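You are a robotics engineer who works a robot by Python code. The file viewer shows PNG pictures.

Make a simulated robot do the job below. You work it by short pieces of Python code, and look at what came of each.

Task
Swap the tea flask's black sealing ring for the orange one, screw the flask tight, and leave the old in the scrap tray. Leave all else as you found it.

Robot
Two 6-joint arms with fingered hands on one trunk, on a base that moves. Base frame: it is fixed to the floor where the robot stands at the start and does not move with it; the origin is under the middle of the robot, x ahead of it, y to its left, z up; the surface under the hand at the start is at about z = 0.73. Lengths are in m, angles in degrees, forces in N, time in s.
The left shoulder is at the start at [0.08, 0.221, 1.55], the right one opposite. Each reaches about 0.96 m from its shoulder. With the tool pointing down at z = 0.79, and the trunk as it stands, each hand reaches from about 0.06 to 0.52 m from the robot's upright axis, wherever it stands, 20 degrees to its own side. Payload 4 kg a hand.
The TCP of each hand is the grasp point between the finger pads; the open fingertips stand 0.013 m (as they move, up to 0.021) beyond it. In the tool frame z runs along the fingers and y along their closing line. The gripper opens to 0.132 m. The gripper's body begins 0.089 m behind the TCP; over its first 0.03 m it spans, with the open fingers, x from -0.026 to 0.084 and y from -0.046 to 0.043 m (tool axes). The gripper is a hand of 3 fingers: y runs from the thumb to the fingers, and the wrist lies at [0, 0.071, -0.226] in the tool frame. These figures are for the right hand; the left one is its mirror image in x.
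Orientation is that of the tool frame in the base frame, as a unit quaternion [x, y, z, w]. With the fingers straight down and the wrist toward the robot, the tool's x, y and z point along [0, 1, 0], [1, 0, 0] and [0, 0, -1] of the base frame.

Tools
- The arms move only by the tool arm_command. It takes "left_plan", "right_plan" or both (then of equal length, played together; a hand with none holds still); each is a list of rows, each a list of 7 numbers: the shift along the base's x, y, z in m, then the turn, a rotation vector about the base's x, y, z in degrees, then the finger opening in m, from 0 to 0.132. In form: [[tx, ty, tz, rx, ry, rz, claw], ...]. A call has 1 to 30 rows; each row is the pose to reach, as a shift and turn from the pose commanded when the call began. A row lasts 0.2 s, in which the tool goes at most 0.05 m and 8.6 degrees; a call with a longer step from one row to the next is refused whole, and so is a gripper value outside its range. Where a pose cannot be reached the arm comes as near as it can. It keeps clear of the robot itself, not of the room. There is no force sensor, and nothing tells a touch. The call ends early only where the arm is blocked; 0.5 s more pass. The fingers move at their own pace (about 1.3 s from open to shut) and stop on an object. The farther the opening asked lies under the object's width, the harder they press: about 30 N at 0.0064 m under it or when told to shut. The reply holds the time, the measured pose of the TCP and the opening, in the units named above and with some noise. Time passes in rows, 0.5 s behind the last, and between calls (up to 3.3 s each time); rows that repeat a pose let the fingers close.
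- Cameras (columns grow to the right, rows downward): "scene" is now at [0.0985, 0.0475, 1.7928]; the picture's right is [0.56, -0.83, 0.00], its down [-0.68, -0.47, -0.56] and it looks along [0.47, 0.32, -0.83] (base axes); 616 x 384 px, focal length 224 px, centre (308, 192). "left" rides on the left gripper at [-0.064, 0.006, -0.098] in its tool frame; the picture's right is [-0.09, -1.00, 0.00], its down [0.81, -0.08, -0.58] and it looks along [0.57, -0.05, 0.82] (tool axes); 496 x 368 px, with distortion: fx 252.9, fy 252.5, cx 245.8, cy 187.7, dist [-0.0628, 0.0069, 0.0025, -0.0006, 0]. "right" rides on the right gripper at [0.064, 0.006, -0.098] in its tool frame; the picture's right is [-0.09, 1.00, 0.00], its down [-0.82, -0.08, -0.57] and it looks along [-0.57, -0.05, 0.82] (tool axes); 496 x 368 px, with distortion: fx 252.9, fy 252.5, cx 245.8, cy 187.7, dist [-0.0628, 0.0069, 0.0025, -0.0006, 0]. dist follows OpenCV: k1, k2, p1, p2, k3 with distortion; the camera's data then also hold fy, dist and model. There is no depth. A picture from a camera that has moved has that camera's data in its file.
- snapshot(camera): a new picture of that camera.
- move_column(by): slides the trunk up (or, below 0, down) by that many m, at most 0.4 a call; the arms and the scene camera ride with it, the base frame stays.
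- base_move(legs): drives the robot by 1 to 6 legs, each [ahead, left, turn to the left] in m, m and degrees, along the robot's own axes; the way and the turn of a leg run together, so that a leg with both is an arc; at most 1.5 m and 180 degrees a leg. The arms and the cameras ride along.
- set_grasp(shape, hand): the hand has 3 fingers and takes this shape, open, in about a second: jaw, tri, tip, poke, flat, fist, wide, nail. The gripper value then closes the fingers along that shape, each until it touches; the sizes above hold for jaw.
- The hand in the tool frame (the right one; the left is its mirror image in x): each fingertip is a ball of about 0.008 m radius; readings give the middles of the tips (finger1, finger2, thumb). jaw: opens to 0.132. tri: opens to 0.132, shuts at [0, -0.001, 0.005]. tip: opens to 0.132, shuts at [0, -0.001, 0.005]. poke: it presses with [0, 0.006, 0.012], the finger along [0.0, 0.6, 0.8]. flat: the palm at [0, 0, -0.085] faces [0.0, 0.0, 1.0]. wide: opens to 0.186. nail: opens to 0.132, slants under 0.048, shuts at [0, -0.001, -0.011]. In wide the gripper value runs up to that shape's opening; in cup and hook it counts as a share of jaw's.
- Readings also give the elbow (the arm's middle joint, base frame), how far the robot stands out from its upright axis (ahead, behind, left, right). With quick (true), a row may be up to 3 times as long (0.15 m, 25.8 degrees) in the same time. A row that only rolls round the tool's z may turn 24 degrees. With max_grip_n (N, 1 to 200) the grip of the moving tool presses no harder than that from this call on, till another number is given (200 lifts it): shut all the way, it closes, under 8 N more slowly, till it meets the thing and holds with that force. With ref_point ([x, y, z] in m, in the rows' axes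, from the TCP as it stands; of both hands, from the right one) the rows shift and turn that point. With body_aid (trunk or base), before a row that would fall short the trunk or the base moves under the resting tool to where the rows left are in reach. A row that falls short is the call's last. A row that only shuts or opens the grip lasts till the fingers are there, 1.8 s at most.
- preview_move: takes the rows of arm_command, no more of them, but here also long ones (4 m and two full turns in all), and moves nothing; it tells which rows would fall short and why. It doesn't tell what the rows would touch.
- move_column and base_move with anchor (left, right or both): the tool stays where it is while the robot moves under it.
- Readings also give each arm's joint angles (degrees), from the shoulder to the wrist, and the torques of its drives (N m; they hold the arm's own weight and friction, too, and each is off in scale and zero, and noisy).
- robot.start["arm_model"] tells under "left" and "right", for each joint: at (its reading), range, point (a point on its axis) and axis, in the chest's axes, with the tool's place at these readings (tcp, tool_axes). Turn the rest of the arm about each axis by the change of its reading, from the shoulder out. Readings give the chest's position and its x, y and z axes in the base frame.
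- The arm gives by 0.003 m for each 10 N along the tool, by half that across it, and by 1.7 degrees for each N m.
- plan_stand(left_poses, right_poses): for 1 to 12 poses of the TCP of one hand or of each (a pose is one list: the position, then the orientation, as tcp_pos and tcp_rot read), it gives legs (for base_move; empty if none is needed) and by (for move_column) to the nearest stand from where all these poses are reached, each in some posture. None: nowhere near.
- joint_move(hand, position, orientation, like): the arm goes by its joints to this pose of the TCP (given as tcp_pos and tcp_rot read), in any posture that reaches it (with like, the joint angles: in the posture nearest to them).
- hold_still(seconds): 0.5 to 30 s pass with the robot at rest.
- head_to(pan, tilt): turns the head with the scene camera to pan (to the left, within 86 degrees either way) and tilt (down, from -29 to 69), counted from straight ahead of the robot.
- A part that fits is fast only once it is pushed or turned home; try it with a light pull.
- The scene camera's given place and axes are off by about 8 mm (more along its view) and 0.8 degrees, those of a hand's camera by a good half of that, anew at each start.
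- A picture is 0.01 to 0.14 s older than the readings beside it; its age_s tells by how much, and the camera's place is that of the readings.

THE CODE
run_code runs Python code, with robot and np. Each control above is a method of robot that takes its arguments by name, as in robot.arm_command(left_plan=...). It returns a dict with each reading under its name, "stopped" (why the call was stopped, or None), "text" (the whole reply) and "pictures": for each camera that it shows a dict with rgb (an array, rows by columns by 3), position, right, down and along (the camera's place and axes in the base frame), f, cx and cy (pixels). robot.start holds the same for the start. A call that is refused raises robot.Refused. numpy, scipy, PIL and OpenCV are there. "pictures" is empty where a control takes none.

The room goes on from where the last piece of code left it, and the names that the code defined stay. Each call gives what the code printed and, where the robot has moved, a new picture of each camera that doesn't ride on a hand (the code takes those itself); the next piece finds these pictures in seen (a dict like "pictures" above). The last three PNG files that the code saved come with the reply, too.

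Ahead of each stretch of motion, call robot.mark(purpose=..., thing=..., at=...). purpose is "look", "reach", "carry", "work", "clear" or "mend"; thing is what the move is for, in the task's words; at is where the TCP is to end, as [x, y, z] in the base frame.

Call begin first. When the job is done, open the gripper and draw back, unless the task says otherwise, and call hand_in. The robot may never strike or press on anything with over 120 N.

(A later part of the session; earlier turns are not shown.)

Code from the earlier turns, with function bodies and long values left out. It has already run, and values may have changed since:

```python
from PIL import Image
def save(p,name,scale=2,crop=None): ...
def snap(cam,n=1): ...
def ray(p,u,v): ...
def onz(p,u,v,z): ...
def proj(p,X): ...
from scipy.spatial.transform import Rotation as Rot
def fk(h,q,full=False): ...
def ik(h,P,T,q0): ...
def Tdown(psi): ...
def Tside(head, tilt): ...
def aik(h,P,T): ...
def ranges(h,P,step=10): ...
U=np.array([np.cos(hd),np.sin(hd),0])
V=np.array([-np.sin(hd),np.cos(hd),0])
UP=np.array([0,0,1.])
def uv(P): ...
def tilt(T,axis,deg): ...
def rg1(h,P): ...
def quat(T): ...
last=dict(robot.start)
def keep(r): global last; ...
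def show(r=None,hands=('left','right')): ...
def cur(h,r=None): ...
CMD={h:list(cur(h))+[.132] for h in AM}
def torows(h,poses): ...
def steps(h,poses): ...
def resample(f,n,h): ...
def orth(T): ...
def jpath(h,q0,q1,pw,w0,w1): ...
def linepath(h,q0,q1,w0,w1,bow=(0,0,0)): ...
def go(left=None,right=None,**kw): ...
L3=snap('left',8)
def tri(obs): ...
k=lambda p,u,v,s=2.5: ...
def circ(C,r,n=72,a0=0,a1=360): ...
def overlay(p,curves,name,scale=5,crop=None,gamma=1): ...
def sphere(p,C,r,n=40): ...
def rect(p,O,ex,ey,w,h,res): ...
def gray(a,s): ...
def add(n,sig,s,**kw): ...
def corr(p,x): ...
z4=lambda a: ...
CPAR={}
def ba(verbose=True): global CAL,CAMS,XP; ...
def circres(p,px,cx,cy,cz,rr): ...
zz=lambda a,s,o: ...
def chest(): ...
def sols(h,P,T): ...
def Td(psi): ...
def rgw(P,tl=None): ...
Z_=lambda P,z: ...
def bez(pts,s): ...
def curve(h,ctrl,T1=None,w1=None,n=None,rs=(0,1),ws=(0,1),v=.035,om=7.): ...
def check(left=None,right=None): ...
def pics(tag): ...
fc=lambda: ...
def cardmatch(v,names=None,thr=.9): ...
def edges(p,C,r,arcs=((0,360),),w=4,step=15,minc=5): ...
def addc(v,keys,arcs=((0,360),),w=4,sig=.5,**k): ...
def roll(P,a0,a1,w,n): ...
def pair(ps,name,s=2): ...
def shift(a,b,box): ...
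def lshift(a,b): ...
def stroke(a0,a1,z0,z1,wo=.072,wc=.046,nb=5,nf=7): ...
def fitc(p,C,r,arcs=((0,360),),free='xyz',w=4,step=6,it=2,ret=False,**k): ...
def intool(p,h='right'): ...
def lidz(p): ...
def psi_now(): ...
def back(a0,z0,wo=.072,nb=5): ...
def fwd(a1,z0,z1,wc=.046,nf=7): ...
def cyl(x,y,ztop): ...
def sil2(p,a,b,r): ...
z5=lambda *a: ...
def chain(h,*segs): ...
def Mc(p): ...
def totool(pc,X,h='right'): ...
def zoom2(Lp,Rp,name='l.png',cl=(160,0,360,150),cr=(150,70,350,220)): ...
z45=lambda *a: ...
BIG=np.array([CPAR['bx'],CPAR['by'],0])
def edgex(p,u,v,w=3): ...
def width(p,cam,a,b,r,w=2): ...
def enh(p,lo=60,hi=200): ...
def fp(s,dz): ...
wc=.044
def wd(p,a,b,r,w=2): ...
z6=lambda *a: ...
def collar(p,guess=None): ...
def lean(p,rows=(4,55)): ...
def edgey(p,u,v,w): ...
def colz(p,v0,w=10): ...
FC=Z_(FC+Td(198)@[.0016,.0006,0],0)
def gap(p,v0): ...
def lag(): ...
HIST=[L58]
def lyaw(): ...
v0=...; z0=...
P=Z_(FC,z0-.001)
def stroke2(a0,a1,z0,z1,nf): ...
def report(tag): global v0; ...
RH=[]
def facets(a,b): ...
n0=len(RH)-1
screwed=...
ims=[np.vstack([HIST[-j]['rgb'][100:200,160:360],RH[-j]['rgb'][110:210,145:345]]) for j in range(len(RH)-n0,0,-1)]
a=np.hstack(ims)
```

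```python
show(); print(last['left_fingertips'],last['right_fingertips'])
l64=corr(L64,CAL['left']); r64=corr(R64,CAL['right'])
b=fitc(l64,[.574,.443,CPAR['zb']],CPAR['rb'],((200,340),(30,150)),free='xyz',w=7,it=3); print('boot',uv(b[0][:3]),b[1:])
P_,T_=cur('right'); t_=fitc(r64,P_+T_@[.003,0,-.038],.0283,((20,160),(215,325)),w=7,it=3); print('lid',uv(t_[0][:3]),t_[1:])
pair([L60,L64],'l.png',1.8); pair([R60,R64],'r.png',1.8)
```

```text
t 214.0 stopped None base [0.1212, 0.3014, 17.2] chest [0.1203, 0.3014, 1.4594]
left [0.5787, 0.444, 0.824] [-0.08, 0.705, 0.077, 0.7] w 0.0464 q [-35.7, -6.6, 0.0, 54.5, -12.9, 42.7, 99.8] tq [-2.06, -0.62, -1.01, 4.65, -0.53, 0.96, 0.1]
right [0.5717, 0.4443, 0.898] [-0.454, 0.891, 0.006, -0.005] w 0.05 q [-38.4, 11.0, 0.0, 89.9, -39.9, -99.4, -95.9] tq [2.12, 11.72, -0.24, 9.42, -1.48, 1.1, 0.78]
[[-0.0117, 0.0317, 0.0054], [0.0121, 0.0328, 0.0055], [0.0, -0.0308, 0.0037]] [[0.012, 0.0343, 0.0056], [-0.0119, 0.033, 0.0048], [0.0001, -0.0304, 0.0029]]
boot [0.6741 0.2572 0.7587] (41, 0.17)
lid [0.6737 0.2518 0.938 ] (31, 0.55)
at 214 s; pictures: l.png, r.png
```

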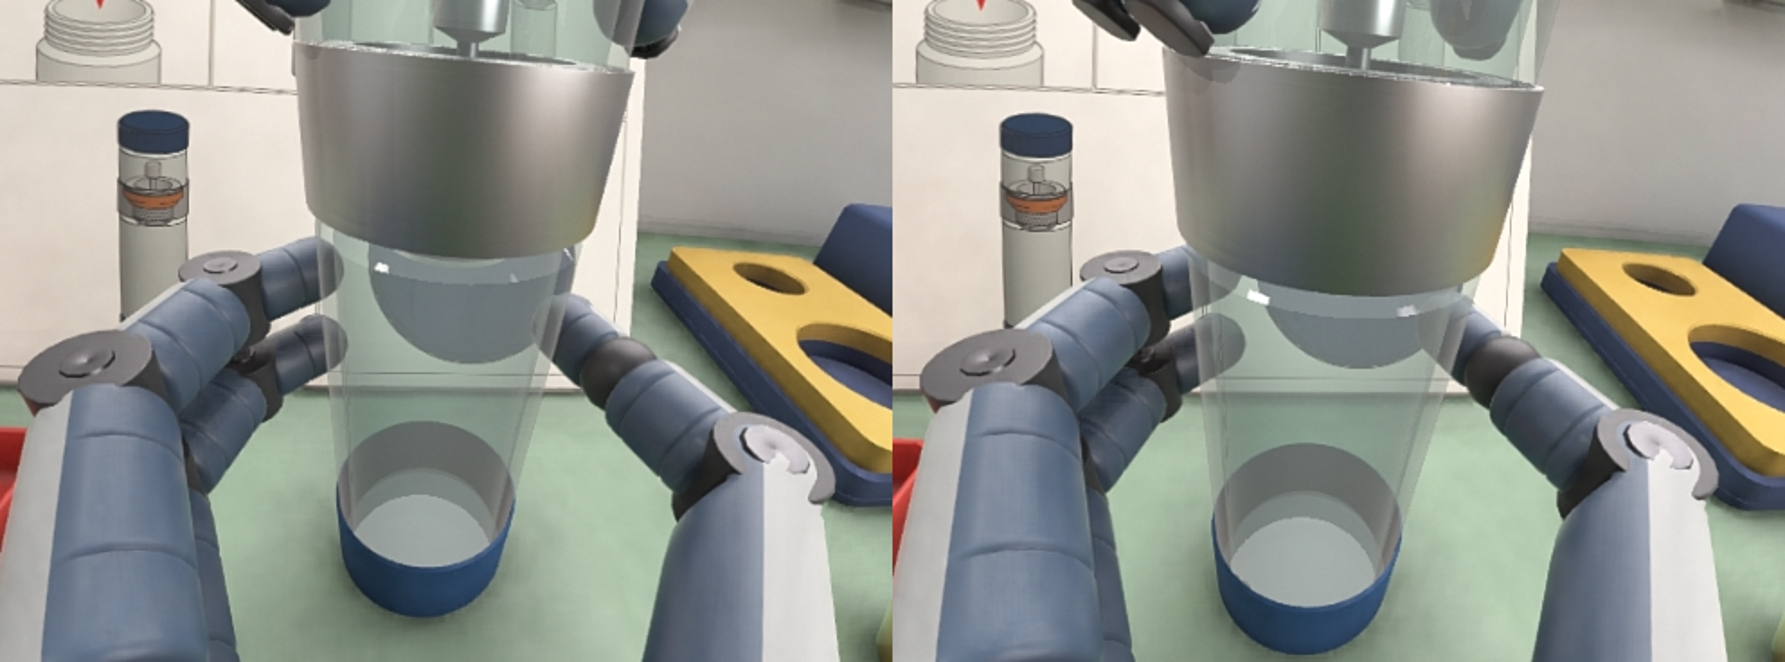

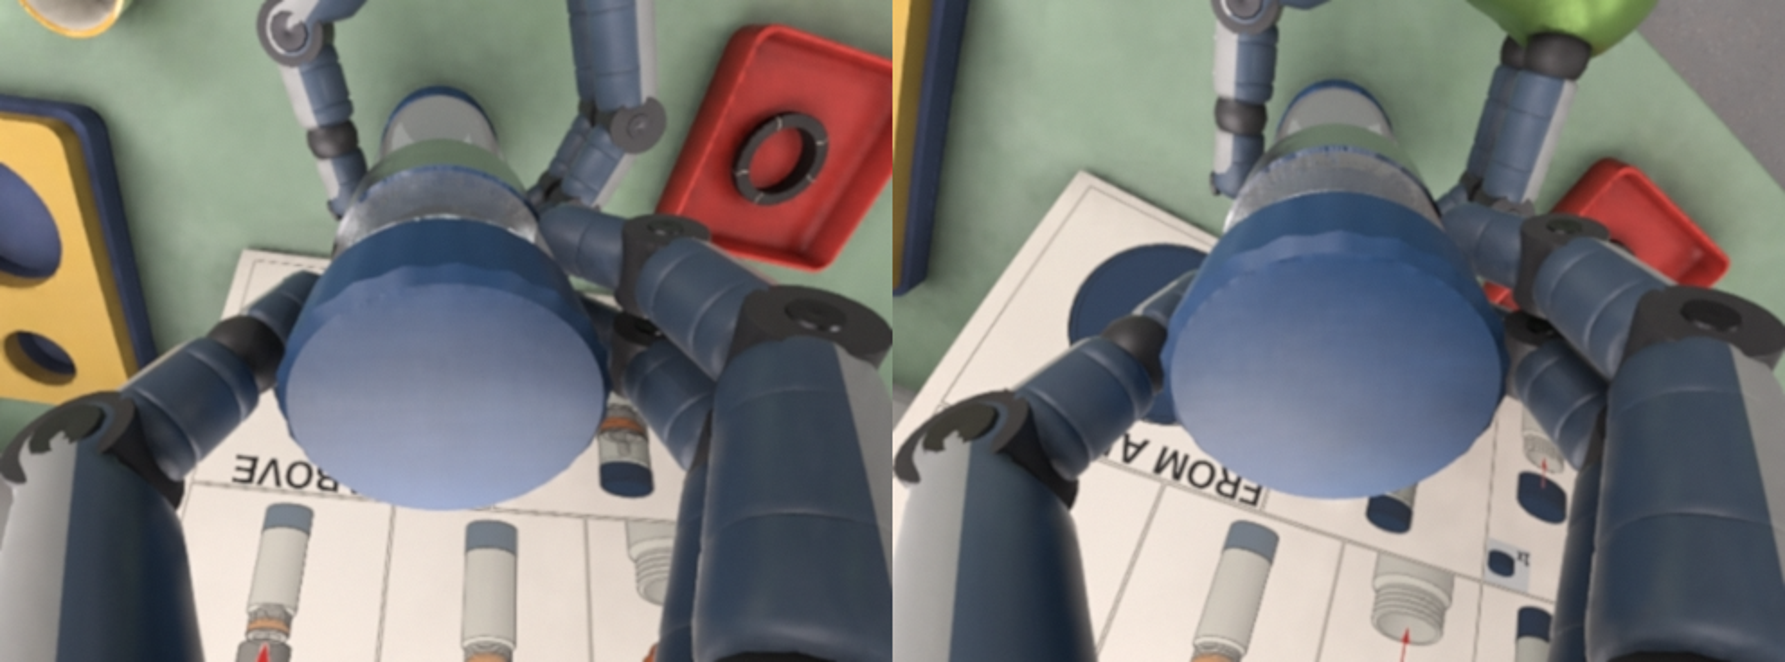

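```python
PLc,TLc,_=CMD['left']; PRc,TRc,_=CMD['right']
robot.mark(purpose='clear',thing='tea flask',at=PLc.tolist())
pl=[(PLc,TLc,w) for w in (.052,.060,.070,.082,.088,.088,.088,.088,.088)]
pr=[(PRc,TRc,wc)]*5+[(PRc,TRc,w) for w in (.053,.062,.072,.08)]
go(pl,pr); show()
l65,r65=pics('65')
b=fitc(l65,[.572,.444,CPAR['zb']],CPAR['rb'],((200,340),(30,150)),free='xyz',w=9,it=3); print('boot',uv(b[0][:3]),b[1:])
P_,T_=cur('right'); t_=fitc(r65,P_+T_@[.003,0,-.038],.0283,((20,160),(215,325)),w=9,it=3); print('lid',uv(t_[0][:3]),t_[1:])
pair([L65,R65],'l.png',1.8)
```

```text
left err mm [-0.6  0.7  1.2] deg [-0.1  0.4  0. ] w 0.0881
right err mm [ 1.7  1.6 -1.9] deg [-0.1  0.2  0. ] w 0.0806
t 217.9 stopped None base [0.1212, 0.3014, 17.2] chest [0.1201, 0.3011, 1.4594]
left [0.5735, 0.4446, 0.8222] [-0.082, 0.705, 0.081, 0.7] w 0.0881 q [-36.6, -7.0, 0.0, 54.8, -10.7, 42.5, 98.2] tq [1.03, 4.2, -1.45, 6.4, 0.06, 1.04, -0.01]
right [0.5748, 0.4447, 0.8962] [-0.448, 0.894, 0.0, -0.002] w 0.0806 q [-38.4, 11.4, 0.0, 89.1, -40.6, -99.6, -95.2] tq [-1.05, 10.31, -0.5, 9.38, -0.53, 0.16, -0.06]
boot [0.6741 0.2573 0.7602] (42, 0.07)
lid [0.674  0.2536 0.938 ] (18, 0.85)
at 218 s; pictures: scene, l.png
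```

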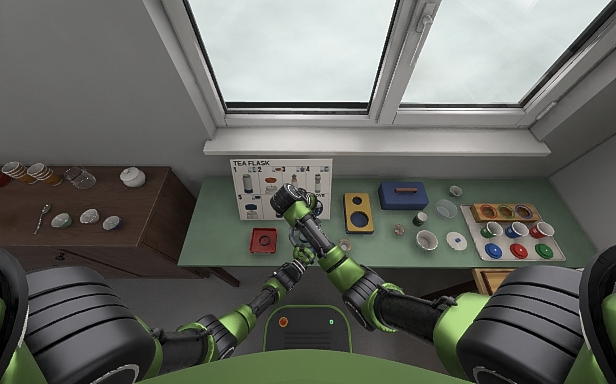

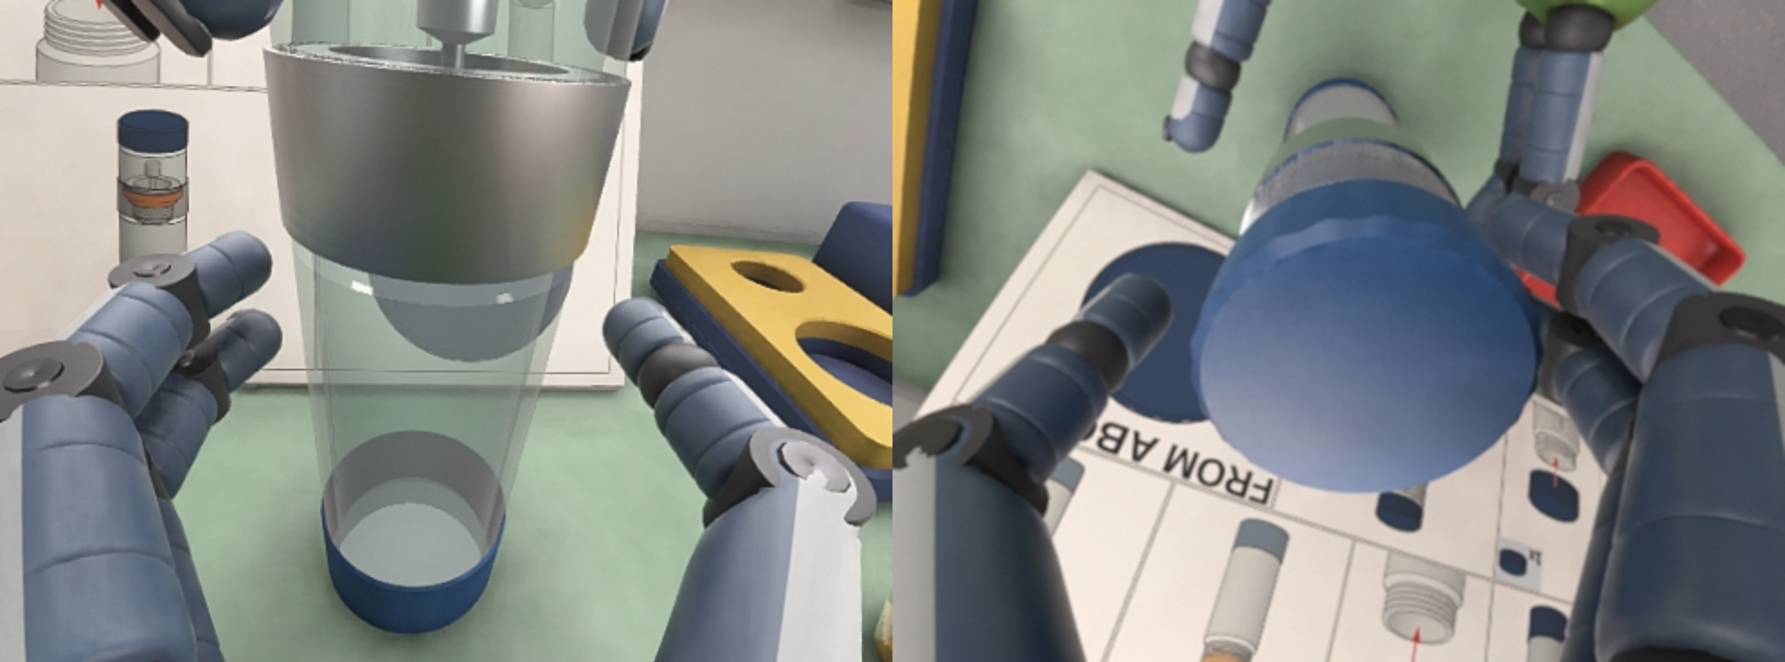

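```python
PLc,TLc,_=CMD['left']; PRc,TRc,_=CMD['right']
Pc=PRc+TRc@[.003,.006,0]
pr=[(PRc+(Pc-PRc)*.7+.002*UP,TRc,.088),(Pc+.012*UP,TRc,.092),(Pc+.032*UP,TRc,.092),(Pc+.056*UP,TRc,.092)]
keep_=CMD['right']; CMD['right']=list(pr[-1]); pr+=curve('right',[Pc+.08*UP,Pc+.085*UP-.13*V-.05*U],Td(135),n=6); CMD['right']=keep_
pl=curve('left',[PLc-.08*TLc[:,2]+.003*V,PLc-.10*TLc[:,2]+.03*V+.05*UP,PLc-.10*TLc[:,2]+.05*V+.10*UP],w1=.1,n=10,ws=(0,.2))
assert check(pl,pr)
robot.mark(purpose='clear',thing='tea flask',at=pr[-1][0].tolist())
go(pl,pr); show()
l66,r66=pics('66'); save(L66,'l.png',2.5); save(R66,'r.png',2.5)
Sf=snap('scene'); save(Sf,'s.png',5,(215,150,455,285))
```

```text
left 10 [0.021 0.   ]
right 10 [0.03  2.587]
every row is in reach
left err mm [-0.3 -2.1  1.1] deg [-0.1  0.4  0. ] w 0.1006
right err mm [ 1.4  0.7 -1. ] deg [-0.2  0.3  0.2] w 0.0929
t 221.4 stopped None base [0.1211, 0.3014, 17.2] chest [0.1204, 0.2991, 1.4599]
left [0.4616, 0.4667, 0.9221] [-0.082, 0.705, 0.081, 0.7] w 0.1006 q [-44.6, -32.9, 0.0, 93.6, 1.4, 29.1, 89.1] tq [1.11, -2.97, -1.3, 7.36, -0.01, 1.05, -0.05]
right [0.5588, 0.306, 0.9821] [-0.518, 0.856, 0.0, -0.003] w 0.0929 q [-26.7, -4.6, 0.0, 122.5, -38.2, -100.4, -121.7] tq [-1.12, 5.64, -0.33, 9.42, -0.51, 0.34, -0.1]
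at 221 s; pictures: scene, l.png, r.png, s.png
```

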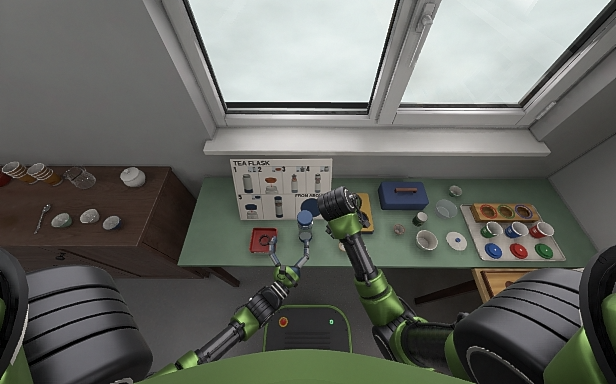

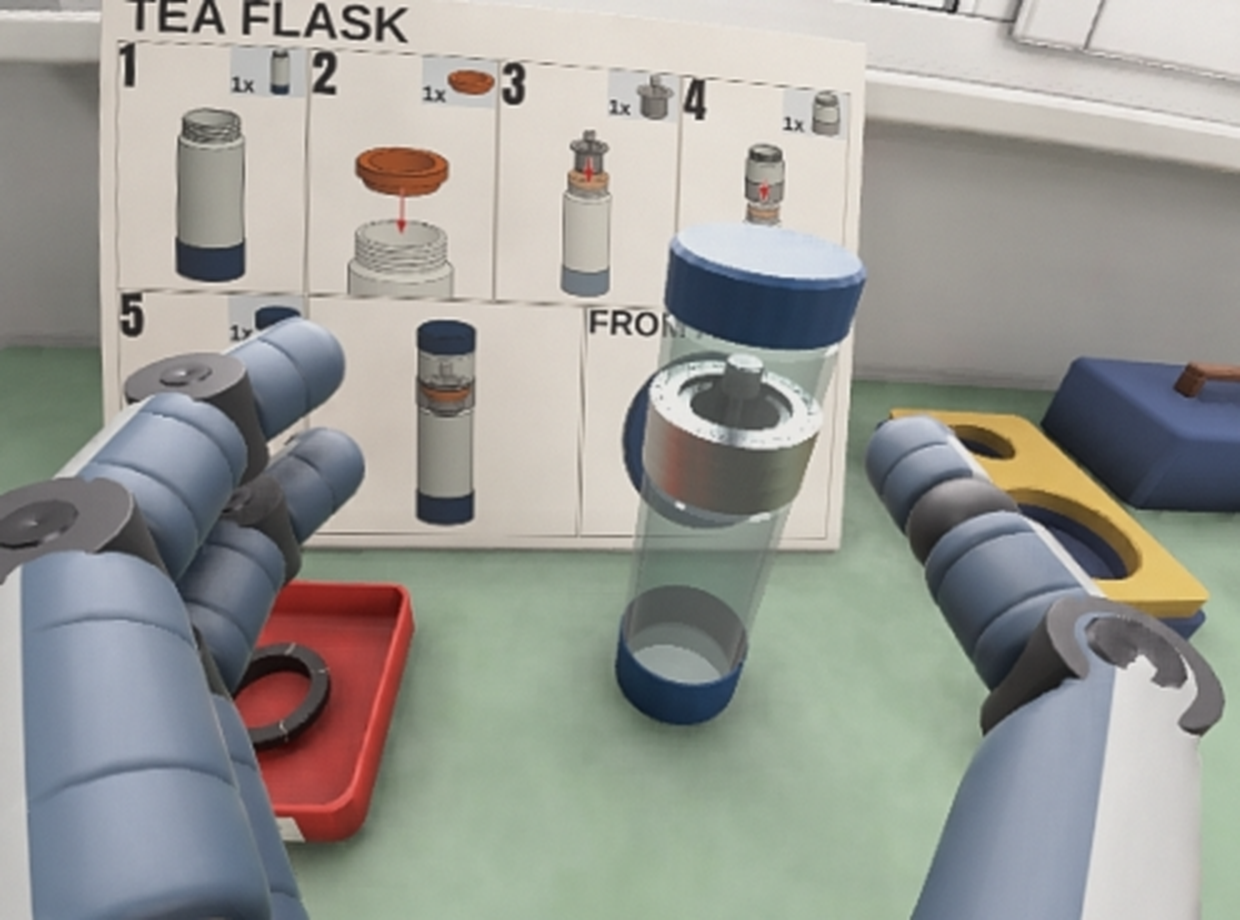

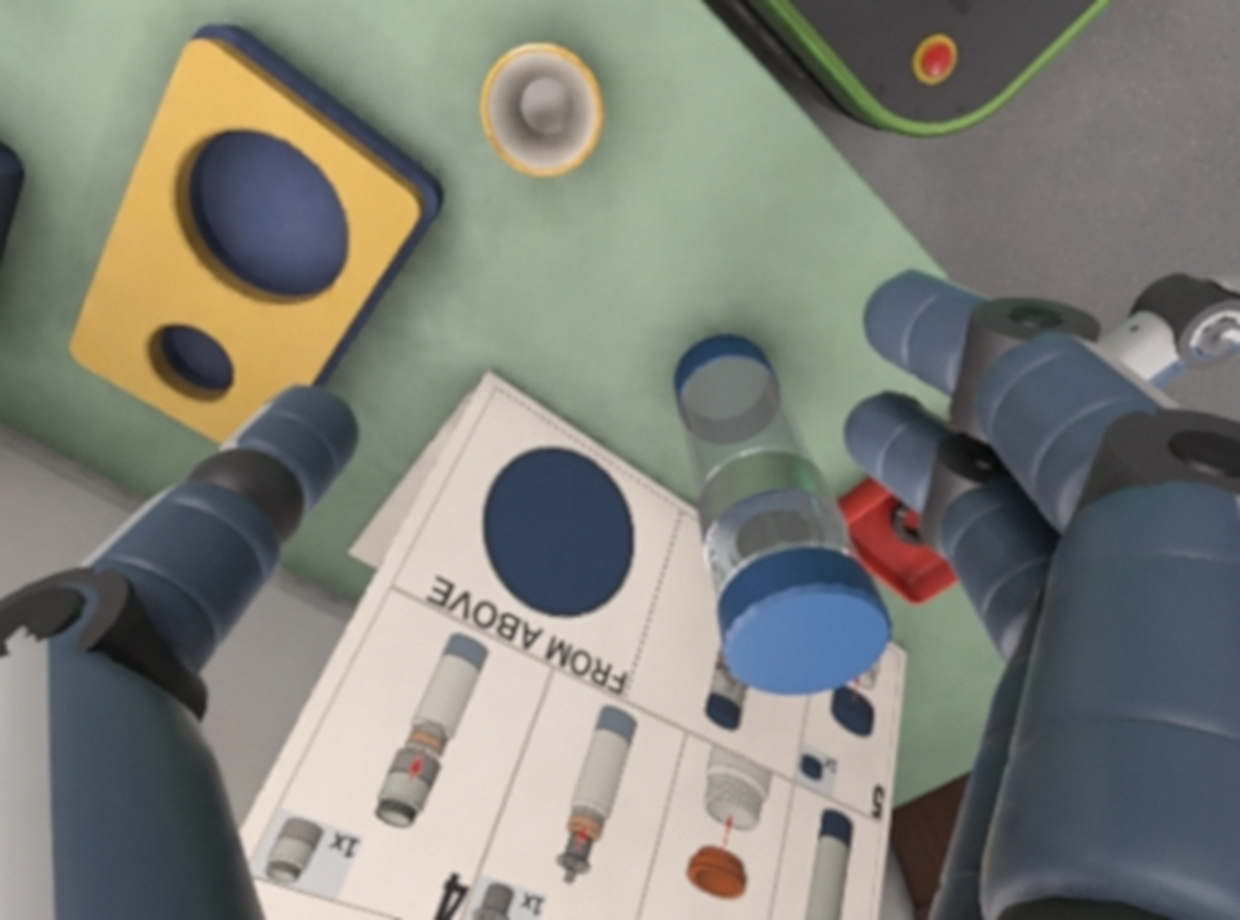

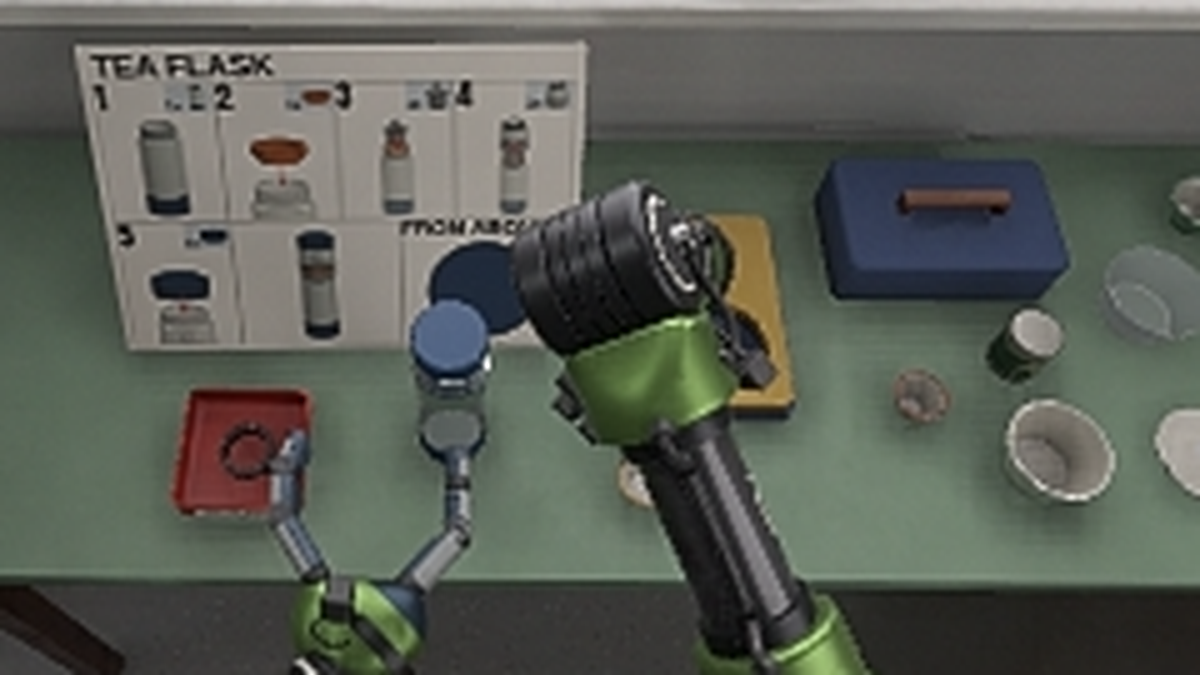

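```python
for nm,pc,c0 in (('before',CAMS['L3'],(CPAR['fx'],CPAR['fy'])),('after',l66,(.674*U+.2573*V)[:2])):
    b=fitc(pc,[*c0,CPAR['zb']],CPAR['rb'],((200,340),(30,150)),free='xy',w=3,it=3); c_=b[0][:2]
    o={n:round(float(fitc(pc,[*c_,CPAR[n]],CPAR[r],a,free='z',w=2.5,step=4,it=3)[0][2]),4) for n,r,a in (('zc0','rc',((30,150),)),('zc1','rc',((30,150),)),('zlid','rlid',((30,150),)),('ztop','rtop',((200,340),)))}
    print(nm,c_,o)
print('cup',uv(onz(r66,542/2.5,110/2.5,XP['ycup'][2])),uv(XP['ycup']))
print('well',fitc(r66,Z_(BIG,CPAR['hz']),CPAR['br'],free='xy')[0],BIG)
a=Image.fromarray(L3['rgb'][115:240,270:375]).resize((735,875),Image.BICUBIC); b=Image.fromarray(L66['rgb'][85:220,245:355]).resize((713,875),Image.BICUBIC); Image.fromarray(np.hstack([a,b])).save('l.png')
```

```text
before [0.5809 0.4437] {'zc0': 0.8555, 'zc1': 0.8826, 'zlid': 0.9162, 'ztop': 0.9355}
after [0.566  0.4464] {'zc0': 0.8553, 'zc1': 0.8822, 'zlid': 0.9159, 'ztop': 0.9359}
cup [0.6214 0.0871 0.759 ] [0.621  0.0864 0.759 ]
well [0.7089 0.2302 0.7641 0.0422] [0.7086 0.2293 0.    ]
at 221 s; pictures: l.png
```

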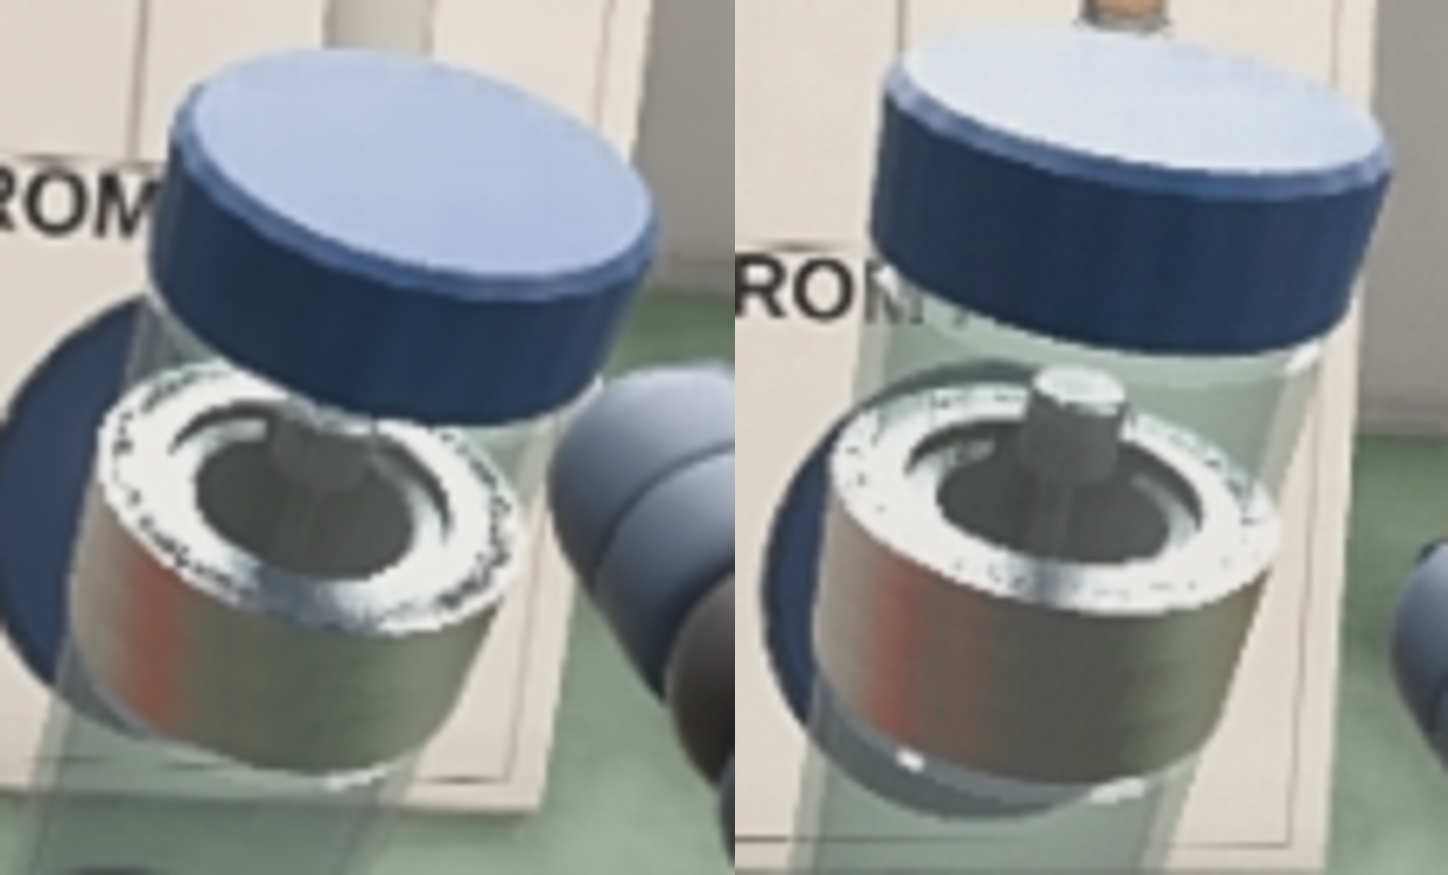

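Request:
hand_in()

```text
Handed in.
```

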